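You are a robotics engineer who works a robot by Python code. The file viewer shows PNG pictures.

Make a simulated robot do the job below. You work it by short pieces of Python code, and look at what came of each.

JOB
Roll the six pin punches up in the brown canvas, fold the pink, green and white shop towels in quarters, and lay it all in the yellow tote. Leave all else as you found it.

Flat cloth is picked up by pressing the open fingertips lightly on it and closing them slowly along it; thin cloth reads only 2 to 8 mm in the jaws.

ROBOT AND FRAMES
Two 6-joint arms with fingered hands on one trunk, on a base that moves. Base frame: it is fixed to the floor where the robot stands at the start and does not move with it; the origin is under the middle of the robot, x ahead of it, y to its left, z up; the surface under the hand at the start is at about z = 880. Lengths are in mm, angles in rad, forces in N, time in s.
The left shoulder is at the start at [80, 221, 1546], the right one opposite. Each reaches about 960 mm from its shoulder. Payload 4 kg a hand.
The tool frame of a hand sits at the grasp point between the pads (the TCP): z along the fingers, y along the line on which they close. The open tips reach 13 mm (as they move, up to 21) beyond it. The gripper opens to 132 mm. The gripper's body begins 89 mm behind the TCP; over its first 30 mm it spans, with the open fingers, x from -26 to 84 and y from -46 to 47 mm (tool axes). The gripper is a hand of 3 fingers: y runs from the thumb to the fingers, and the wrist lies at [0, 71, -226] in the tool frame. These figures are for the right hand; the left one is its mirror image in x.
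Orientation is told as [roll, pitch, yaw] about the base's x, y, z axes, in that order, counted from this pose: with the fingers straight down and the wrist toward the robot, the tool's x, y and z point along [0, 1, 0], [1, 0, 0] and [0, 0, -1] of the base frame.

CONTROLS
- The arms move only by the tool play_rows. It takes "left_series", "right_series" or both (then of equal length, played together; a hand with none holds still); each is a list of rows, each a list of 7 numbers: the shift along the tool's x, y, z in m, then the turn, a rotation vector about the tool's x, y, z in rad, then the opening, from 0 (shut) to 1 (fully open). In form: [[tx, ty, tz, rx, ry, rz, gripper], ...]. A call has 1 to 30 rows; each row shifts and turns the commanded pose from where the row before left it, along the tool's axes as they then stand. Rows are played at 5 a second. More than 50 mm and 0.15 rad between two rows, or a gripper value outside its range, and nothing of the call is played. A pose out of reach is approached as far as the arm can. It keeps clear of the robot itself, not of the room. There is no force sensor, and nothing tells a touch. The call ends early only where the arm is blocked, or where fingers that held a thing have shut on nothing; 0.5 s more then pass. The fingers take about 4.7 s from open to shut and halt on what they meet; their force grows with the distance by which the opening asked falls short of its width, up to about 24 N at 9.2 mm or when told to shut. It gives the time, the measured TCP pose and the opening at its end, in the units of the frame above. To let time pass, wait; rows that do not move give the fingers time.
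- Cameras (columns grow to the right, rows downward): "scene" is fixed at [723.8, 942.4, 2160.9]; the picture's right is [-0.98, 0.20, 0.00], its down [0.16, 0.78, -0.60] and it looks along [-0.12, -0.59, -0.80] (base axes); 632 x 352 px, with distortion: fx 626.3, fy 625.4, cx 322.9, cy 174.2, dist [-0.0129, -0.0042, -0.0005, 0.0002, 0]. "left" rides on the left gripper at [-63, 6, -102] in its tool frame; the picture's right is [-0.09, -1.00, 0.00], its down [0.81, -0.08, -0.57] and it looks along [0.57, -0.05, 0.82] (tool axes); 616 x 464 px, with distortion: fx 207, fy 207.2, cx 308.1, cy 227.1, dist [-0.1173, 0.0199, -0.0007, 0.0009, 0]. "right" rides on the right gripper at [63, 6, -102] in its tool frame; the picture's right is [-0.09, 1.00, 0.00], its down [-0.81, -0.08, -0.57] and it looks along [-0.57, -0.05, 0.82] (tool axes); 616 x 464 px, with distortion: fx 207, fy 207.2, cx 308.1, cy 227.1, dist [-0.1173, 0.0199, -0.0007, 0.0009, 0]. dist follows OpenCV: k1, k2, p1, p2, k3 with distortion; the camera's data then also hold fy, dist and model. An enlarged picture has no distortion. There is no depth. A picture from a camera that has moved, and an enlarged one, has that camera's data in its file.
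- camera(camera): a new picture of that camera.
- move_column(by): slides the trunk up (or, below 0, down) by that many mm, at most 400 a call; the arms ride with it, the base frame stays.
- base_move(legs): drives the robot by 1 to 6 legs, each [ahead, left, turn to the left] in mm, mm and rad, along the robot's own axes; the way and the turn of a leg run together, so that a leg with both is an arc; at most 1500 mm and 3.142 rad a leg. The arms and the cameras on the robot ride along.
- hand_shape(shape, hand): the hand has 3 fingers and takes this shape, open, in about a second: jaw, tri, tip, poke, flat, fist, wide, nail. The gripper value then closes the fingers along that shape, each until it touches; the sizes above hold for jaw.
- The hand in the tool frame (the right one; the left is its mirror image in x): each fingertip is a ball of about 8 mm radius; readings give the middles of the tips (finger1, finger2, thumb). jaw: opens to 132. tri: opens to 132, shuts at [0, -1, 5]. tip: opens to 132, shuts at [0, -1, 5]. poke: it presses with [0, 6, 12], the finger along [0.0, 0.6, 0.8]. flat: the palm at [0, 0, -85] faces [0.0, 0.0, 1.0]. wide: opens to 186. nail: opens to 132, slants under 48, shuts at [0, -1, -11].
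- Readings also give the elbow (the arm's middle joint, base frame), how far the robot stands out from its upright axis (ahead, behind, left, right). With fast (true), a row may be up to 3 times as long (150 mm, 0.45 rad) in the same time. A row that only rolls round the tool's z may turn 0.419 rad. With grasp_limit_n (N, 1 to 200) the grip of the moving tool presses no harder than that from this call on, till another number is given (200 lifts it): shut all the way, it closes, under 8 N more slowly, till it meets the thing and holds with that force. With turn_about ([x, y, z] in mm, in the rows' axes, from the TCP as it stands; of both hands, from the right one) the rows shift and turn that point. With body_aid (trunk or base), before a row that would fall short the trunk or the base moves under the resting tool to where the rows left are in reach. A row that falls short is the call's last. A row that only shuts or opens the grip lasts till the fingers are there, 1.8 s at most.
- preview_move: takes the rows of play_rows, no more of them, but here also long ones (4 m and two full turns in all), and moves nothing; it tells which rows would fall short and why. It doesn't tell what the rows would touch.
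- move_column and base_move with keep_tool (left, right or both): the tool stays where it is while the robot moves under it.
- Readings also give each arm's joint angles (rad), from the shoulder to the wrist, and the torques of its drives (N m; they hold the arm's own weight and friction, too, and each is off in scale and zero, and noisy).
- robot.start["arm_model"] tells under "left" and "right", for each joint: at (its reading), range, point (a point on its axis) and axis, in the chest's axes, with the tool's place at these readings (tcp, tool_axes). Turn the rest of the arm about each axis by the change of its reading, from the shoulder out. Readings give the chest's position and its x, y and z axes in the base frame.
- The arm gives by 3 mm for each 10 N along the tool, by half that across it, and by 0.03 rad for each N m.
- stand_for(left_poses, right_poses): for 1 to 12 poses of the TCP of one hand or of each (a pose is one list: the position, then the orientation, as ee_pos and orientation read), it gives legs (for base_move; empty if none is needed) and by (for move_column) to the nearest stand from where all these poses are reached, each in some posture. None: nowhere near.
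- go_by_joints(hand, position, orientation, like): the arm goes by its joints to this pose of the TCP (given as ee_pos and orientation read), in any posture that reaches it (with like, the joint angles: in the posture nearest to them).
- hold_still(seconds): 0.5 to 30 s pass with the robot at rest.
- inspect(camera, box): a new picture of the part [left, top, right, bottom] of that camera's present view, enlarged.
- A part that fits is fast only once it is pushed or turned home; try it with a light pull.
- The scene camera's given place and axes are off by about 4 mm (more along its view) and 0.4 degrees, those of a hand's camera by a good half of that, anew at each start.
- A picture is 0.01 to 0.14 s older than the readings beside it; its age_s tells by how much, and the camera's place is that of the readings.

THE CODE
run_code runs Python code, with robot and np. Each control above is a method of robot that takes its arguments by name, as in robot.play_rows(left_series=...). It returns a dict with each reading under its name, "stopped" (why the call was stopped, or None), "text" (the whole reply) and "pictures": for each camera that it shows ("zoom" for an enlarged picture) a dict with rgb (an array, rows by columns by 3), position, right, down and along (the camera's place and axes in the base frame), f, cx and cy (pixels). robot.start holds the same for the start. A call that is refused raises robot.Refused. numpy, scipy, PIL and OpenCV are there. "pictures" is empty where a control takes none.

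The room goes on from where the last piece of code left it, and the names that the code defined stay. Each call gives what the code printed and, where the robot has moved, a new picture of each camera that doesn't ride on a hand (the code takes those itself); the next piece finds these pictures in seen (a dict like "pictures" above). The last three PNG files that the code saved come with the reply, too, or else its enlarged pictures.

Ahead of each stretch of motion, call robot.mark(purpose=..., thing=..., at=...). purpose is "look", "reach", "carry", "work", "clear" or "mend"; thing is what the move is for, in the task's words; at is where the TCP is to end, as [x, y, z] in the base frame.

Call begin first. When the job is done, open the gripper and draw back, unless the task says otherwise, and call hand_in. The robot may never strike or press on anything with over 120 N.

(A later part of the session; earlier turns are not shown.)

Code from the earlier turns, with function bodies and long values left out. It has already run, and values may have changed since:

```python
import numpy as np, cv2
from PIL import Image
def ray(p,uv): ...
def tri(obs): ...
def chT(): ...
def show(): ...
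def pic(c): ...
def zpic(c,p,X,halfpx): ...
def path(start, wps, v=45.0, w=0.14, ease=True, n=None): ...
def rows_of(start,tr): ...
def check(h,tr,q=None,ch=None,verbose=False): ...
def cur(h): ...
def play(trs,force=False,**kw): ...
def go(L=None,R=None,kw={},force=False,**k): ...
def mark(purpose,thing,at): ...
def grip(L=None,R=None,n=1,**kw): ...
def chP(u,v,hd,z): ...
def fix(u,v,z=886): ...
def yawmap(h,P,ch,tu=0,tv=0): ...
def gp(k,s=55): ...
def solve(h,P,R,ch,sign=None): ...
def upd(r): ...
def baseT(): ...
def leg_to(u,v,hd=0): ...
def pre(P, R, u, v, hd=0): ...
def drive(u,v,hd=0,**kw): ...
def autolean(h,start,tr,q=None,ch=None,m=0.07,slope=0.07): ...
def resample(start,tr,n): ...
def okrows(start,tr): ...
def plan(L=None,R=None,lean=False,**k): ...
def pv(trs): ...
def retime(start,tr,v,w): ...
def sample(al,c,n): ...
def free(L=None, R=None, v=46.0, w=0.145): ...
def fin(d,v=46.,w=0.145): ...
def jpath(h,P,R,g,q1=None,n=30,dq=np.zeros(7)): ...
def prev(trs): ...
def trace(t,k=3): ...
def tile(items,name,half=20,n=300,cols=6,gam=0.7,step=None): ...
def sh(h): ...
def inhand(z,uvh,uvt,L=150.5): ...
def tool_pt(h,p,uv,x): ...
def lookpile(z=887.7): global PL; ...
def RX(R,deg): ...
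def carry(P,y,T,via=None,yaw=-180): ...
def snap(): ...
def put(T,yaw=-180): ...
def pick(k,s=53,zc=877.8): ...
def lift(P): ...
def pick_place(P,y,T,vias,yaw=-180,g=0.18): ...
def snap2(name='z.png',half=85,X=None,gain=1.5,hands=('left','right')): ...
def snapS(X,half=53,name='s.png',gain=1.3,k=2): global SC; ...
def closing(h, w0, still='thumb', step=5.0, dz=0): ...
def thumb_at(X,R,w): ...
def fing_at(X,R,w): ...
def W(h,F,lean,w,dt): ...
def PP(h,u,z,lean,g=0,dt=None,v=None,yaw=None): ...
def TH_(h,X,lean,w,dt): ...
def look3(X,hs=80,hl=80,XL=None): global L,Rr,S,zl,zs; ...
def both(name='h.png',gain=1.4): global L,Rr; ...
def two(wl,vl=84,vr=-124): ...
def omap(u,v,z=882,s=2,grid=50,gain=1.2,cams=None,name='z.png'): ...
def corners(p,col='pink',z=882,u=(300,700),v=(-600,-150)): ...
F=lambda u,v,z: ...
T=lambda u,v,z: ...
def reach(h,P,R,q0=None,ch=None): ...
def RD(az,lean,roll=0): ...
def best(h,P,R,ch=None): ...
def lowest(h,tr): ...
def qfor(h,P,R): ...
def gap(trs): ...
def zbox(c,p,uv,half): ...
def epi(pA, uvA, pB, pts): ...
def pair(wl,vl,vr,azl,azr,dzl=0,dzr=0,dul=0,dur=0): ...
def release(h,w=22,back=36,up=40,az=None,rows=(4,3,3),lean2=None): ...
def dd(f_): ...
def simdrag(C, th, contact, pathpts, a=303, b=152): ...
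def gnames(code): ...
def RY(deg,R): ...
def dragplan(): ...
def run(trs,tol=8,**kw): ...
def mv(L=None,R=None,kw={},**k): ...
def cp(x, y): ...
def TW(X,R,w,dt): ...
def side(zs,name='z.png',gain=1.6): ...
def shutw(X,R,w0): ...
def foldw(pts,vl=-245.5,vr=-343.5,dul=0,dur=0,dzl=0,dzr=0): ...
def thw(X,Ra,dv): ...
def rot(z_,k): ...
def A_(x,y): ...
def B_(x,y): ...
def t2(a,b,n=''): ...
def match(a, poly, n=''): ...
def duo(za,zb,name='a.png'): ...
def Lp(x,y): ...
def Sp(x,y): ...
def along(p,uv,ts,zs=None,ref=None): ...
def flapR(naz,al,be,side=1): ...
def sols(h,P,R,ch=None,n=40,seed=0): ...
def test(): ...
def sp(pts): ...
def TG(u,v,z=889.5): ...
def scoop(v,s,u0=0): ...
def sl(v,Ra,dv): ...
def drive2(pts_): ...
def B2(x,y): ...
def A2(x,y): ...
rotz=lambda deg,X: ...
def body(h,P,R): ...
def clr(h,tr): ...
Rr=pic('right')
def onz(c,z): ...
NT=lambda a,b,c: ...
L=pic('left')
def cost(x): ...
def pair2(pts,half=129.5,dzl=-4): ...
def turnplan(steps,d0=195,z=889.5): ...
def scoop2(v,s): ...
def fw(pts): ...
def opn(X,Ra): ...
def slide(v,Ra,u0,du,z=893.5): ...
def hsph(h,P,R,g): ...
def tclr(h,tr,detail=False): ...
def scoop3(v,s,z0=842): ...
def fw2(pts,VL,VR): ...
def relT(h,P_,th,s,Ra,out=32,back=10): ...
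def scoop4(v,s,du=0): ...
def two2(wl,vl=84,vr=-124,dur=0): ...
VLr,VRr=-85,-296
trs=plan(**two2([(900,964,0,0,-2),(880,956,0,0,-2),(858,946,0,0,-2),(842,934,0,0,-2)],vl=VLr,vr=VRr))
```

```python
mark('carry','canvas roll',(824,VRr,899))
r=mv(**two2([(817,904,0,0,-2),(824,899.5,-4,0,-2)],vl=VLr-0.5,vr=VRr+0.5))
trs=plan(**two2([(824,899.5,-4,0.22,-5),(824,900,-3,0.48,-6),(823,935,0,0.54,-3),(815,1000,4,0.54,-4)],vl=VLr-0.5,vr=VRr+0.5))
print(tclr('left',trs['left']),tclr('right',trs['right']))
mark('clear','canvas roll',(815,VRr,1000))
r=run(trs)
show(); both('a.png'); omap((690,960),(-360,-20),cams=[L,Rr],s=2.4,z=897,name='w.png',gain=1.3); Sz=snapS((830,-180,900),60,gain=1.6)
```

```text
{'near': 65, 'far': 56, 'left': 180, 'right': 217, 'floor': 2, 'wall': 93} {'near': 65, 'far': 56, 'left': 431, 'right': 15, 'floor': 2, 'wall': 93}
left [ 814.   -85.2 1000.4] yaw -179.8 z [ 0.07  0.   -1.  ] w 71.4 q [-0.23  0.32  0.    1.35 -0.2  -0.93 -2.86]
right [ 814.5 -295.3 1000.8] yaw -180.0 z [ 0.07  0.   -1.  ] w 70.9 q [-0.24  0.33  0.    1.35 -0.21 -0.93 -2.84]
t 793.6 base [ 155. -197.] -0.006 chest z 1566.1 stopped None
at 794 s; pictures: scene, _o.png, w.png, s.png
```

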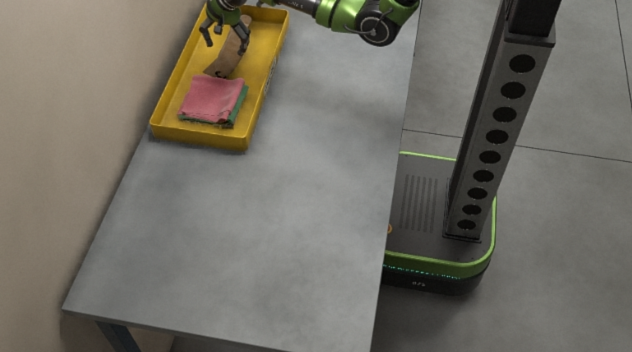

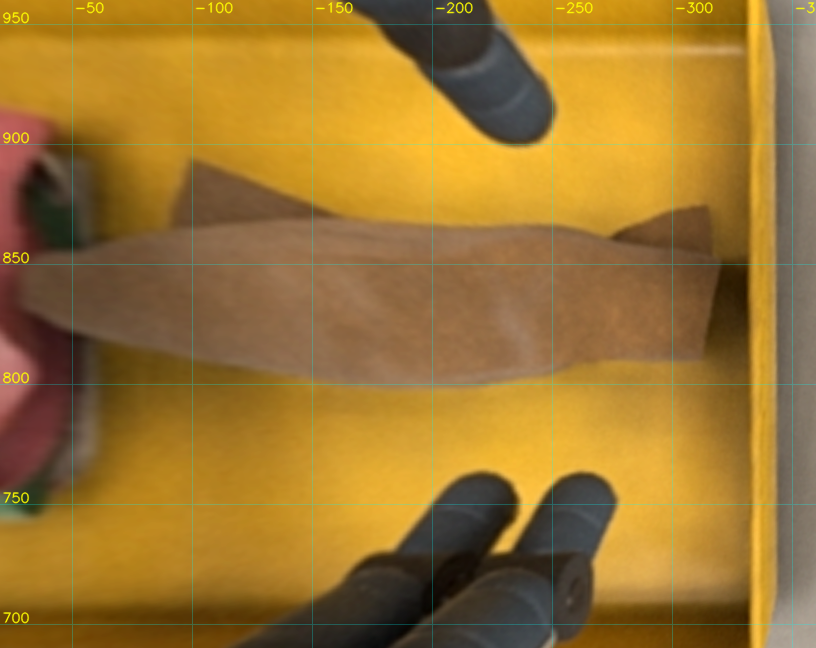

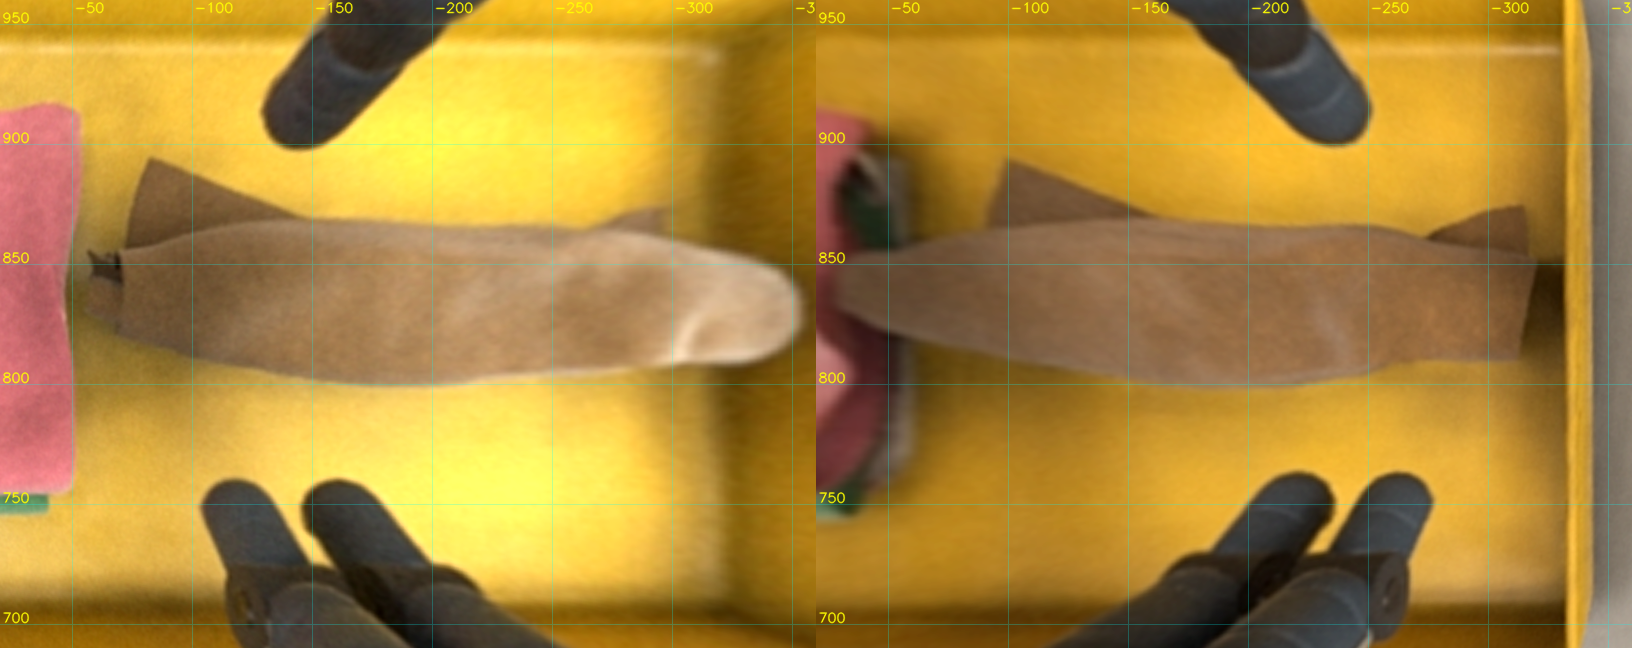

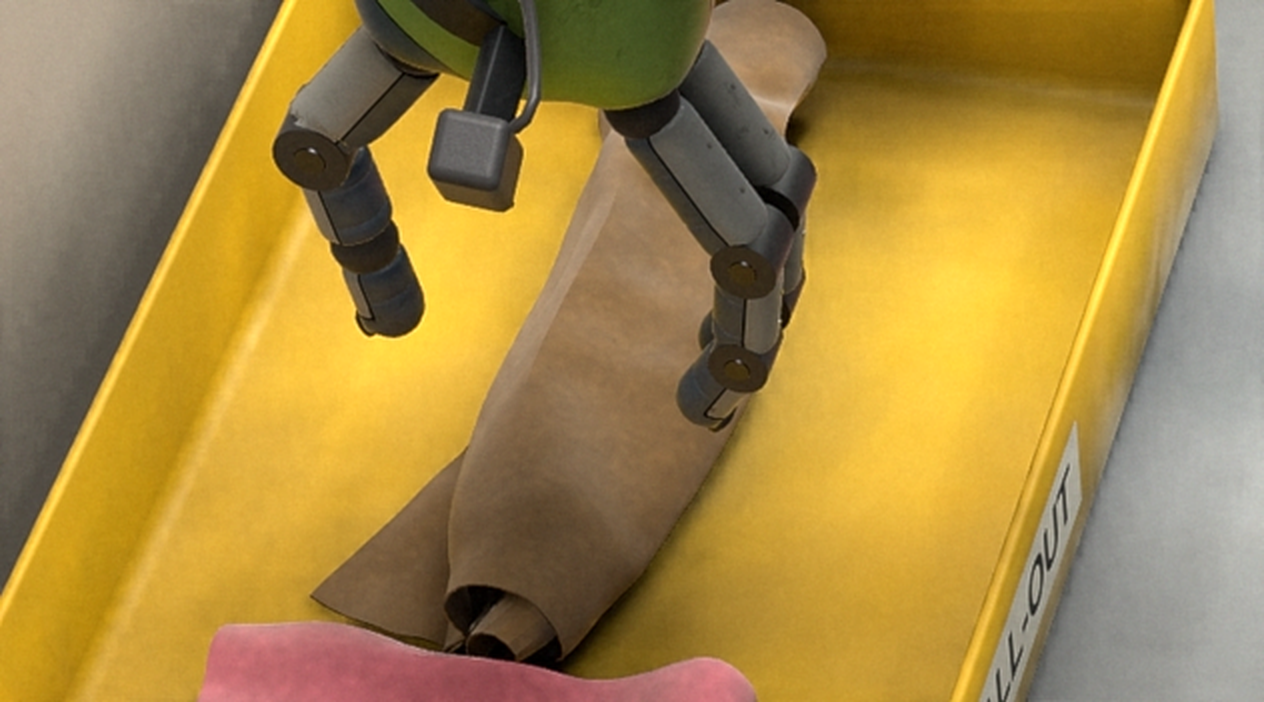

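```python
za=zpic('left',L,(845,-90,895),55); zb=zpic('right',Rr,(840,-295,895),55); side([za,zb],'a.png',gain=1.7)
Sz=snapS((845,-75,895),30,gain=2.0)
```

```text
at 794 s; pictures: a.png, s.png
```

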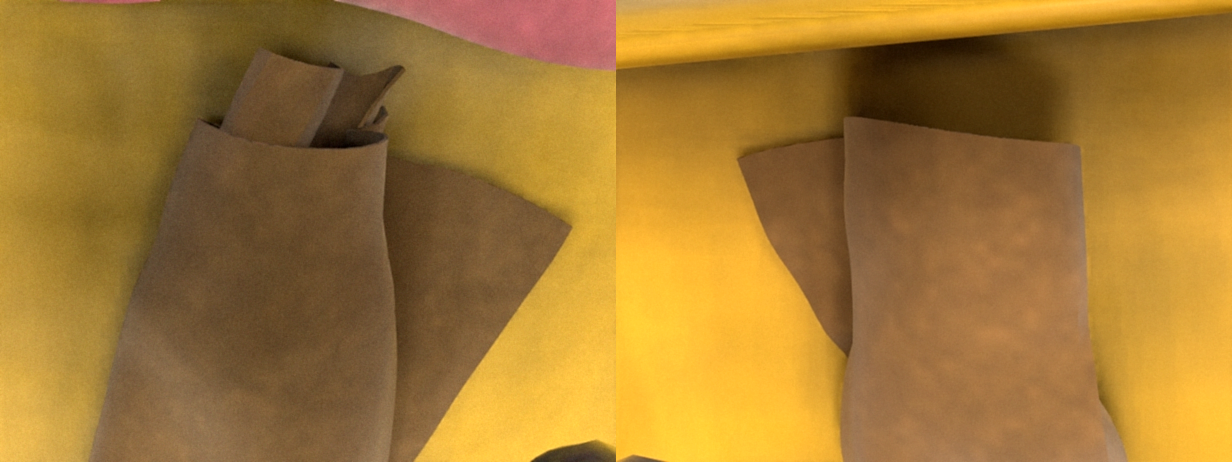

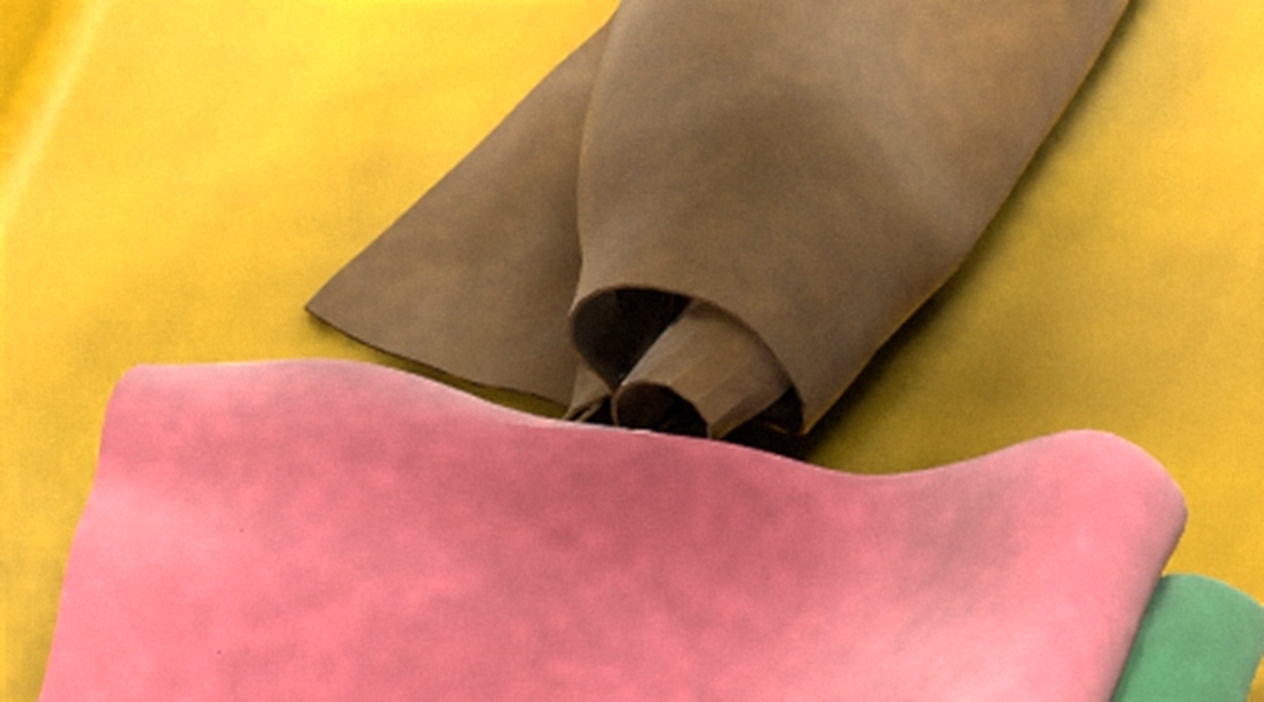

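```python
mark('clear','canvas roll',(640,-300,1100))
trs=plan(**two2([(770,1055,8,0.8,-3),(640,1100,15,1.0,-6)],vl=-85,vr=-300))
print(check('left',trs['left']),check('right',trs['right']),gap(trs))
r=run(trs)
show(); both('a.png'); Sz=snapS((828,-70,900),110,gain=1.5)
```

```text
{'err': np.float64(0.0), 'jump': np.float64(0.12), 'margin': np.float64(0.13), 'q': array([-0.38, -0.18,  0.  ,  2.18, -0.35, -1.1 , -2.75])} {'err': np.float64(0.0), 'jump': np.float64(0.12), 'margin': np.float64(0.15), 'q': array([-0.4 , -0.17,  0.  ,  2.18, -0.36, -1.11, -2.74])} 102
left [ 638.5  -85.1 1100.4] yaw -179.9 z [ 0.26  0.   -0.97] w 131.5 q [-0.39 -0.18  0.    2.19 -0.36 -1.12 -2.74]
right [ 639.4 -299.8 1101. ] yaw 179.9 z [ 0.25  0.   -0.97] w 130.9 q [-0.4  -0.18  0.    2.19 -0.36 -1.12 -2.74]
t 796.9 base [ 155. -197.] -0.006 chest z 1566.1 stopped None
at 797 s; pictures: scene, a.png, s.png
```

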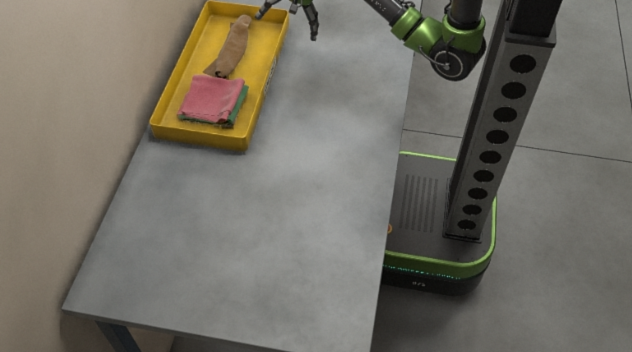

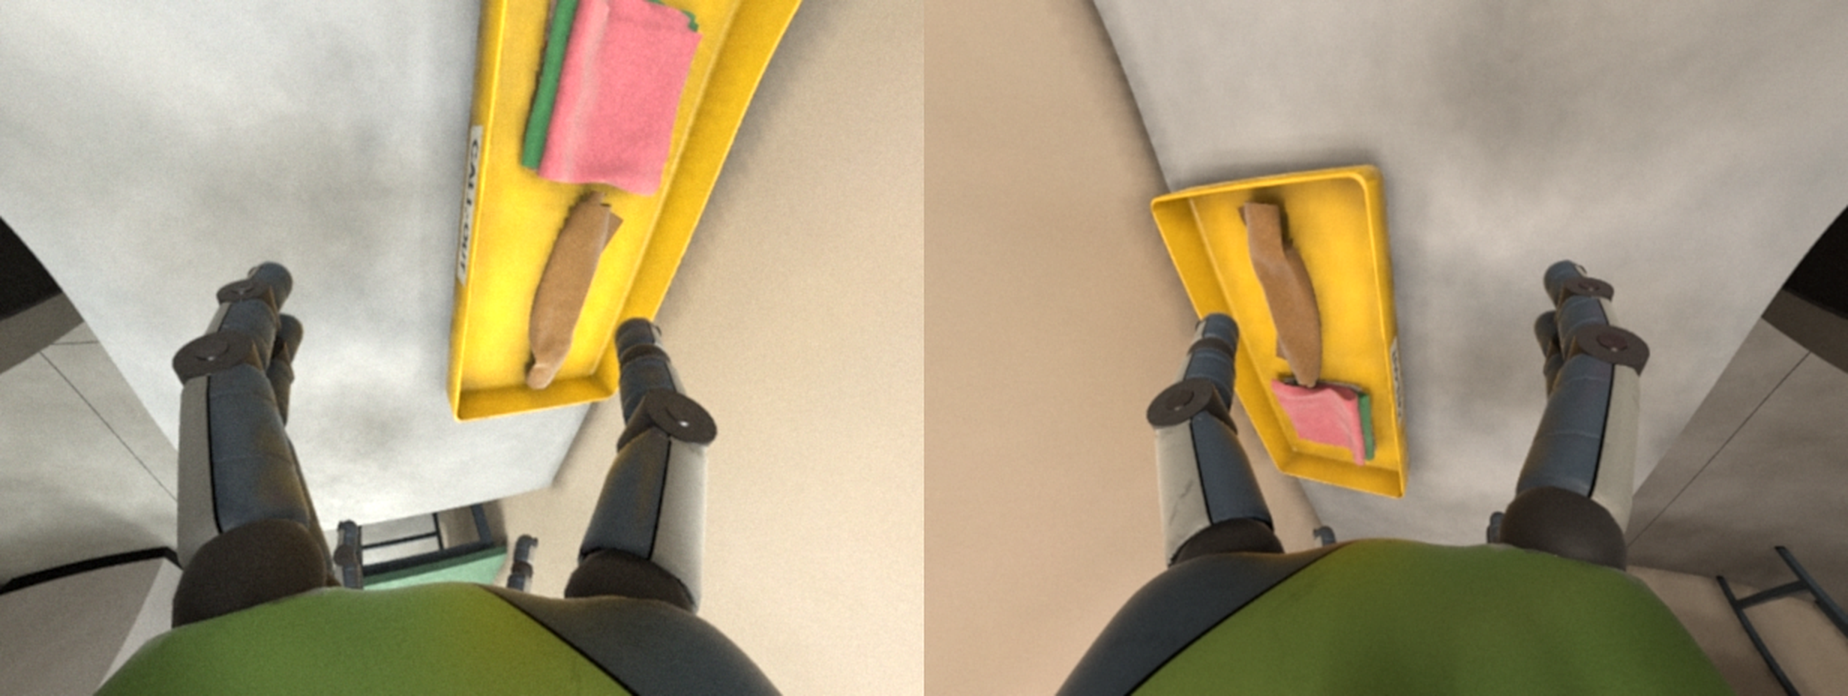

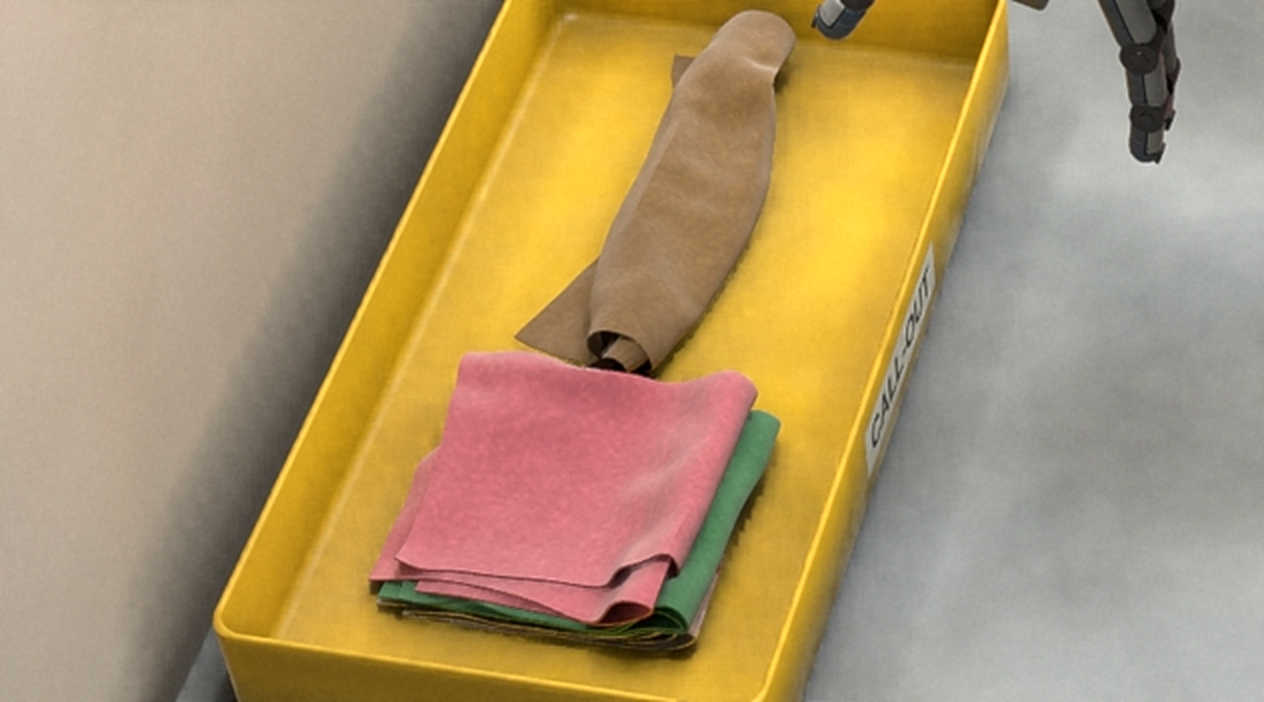

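```python
zc=zpic('right',Rr,(840,-300,905),35); zd=zpic('left',L,(800,-40,915),60)
side([zc,zd],'a.png',gain=1.5)
S=pic('scene'); s0=robot.start['pictures']['scene']['rgb']
Image.fromarray(np.hstack([s0,S['rgb']])).resize((1896,528),Image.LANCZOS).save('z.png')
```

```text
at 797 s; pictures: a.png, z.png
```

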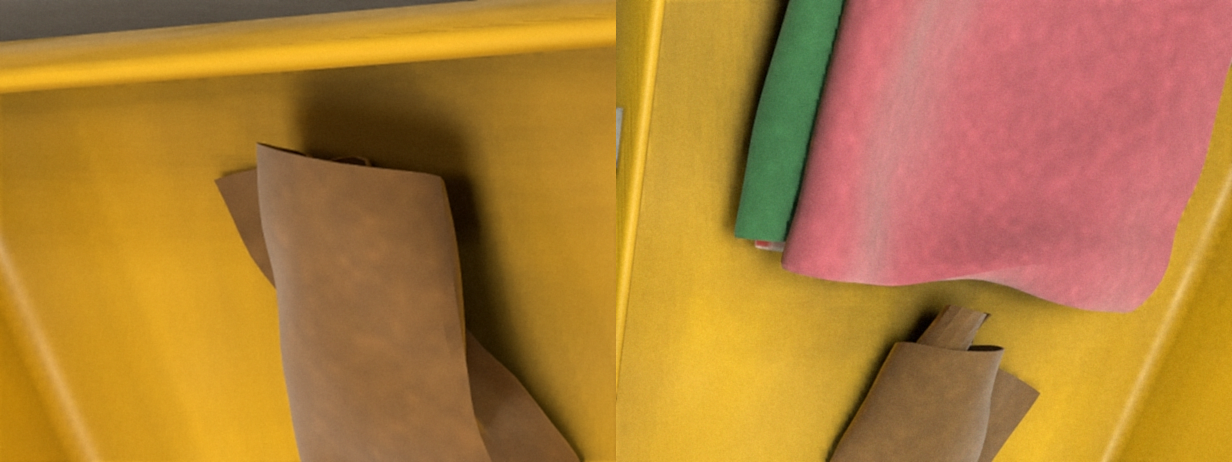

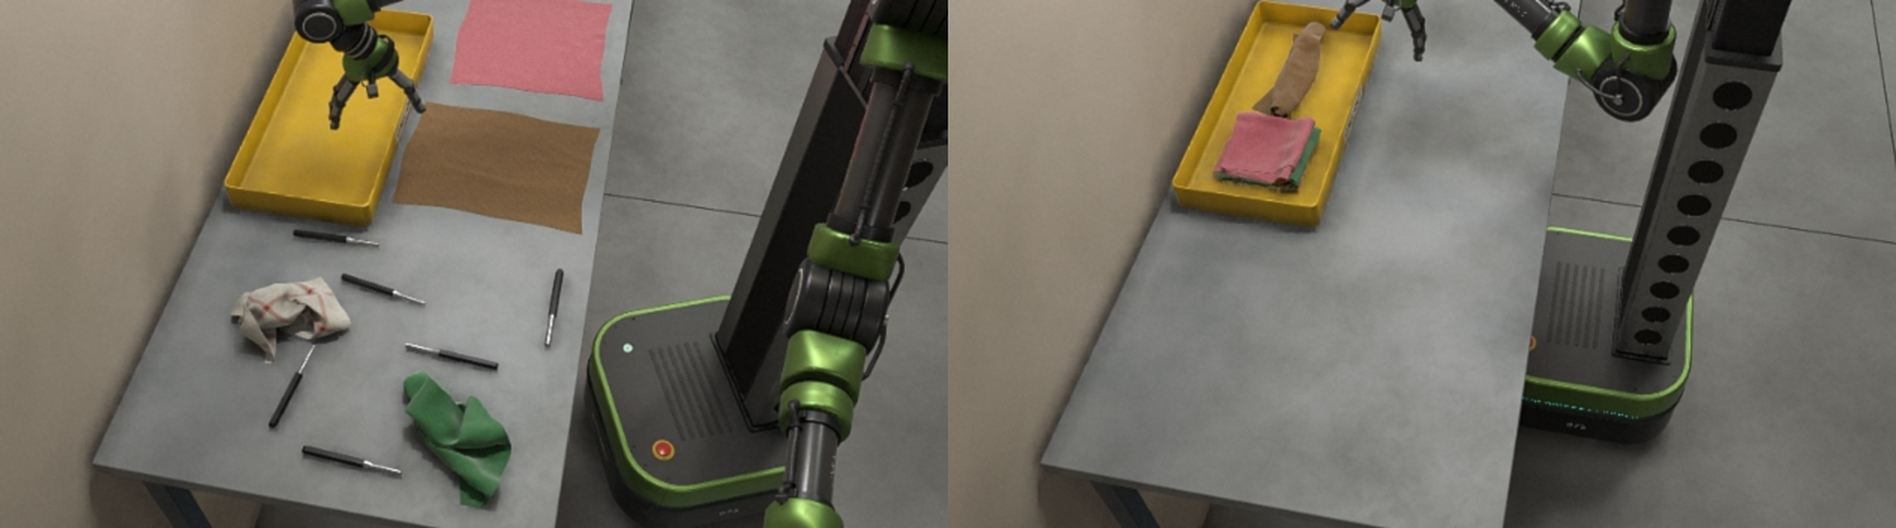

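```python
print('roll end far',tri([(zb,(845-616,117)),(zc,(258,143))]))
print('roll end near',tri([(zb,(1080-616,146)),(zc,(443,178))]))
print('flap corner R',tri([(zb,(738-616,159)),(zc,(215,181))]))
print('flap corner L',tri([(za,(572,229)),(zd,(1040-616,393))]))
print('pink fold corner',tri([(zd,(783-616,262)),(Sz,(755/2,385/2))]))
# topmost outline of the roll's end in the scene zoom, at its v
d=ray(Sz,(755/2,10/2))[0]; o=np.array(Sz['position'])
for vv in (-305,-315,-322): print((o+d*(vv-o[1])/d[1]).round())
```

```text
roll end far (array([ 851.2229233 , -320.43966874,  901.8588881 ]), [np.float64(0.29108269057357467), np.float64(0.2910826905736379)])
roll end near (array([ 808.94332656, -312.58844546,  903.5885851 ]), [np.float64(0.46822363796219146), np.float64(0.46822363796218247)])
flap corner R (array([ 878.24277487, -310.89129708,  886.42042804]), [np.float64(0.35416955670184624), np.float64(0.35416955670191025)])
flap corner L (array([901.00293142, -86.73116613, 884.96742975]), [np.float64(0.013628955549864546), np.float64(0.013628955549806563)])
pink fold corner (array([758.30858275, -44.92728966, 916.20924092]), [np.float64(1.028105930307472), np.float64(1.0281059303075972)])
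[ 829. -305.  929.]
[ 832. -315.  921.]
[ 835. -322.  915.]
at 797 s; pictures: none, as the robot has not moved
```

Request:
hand_in()

```text
Handed in.
```

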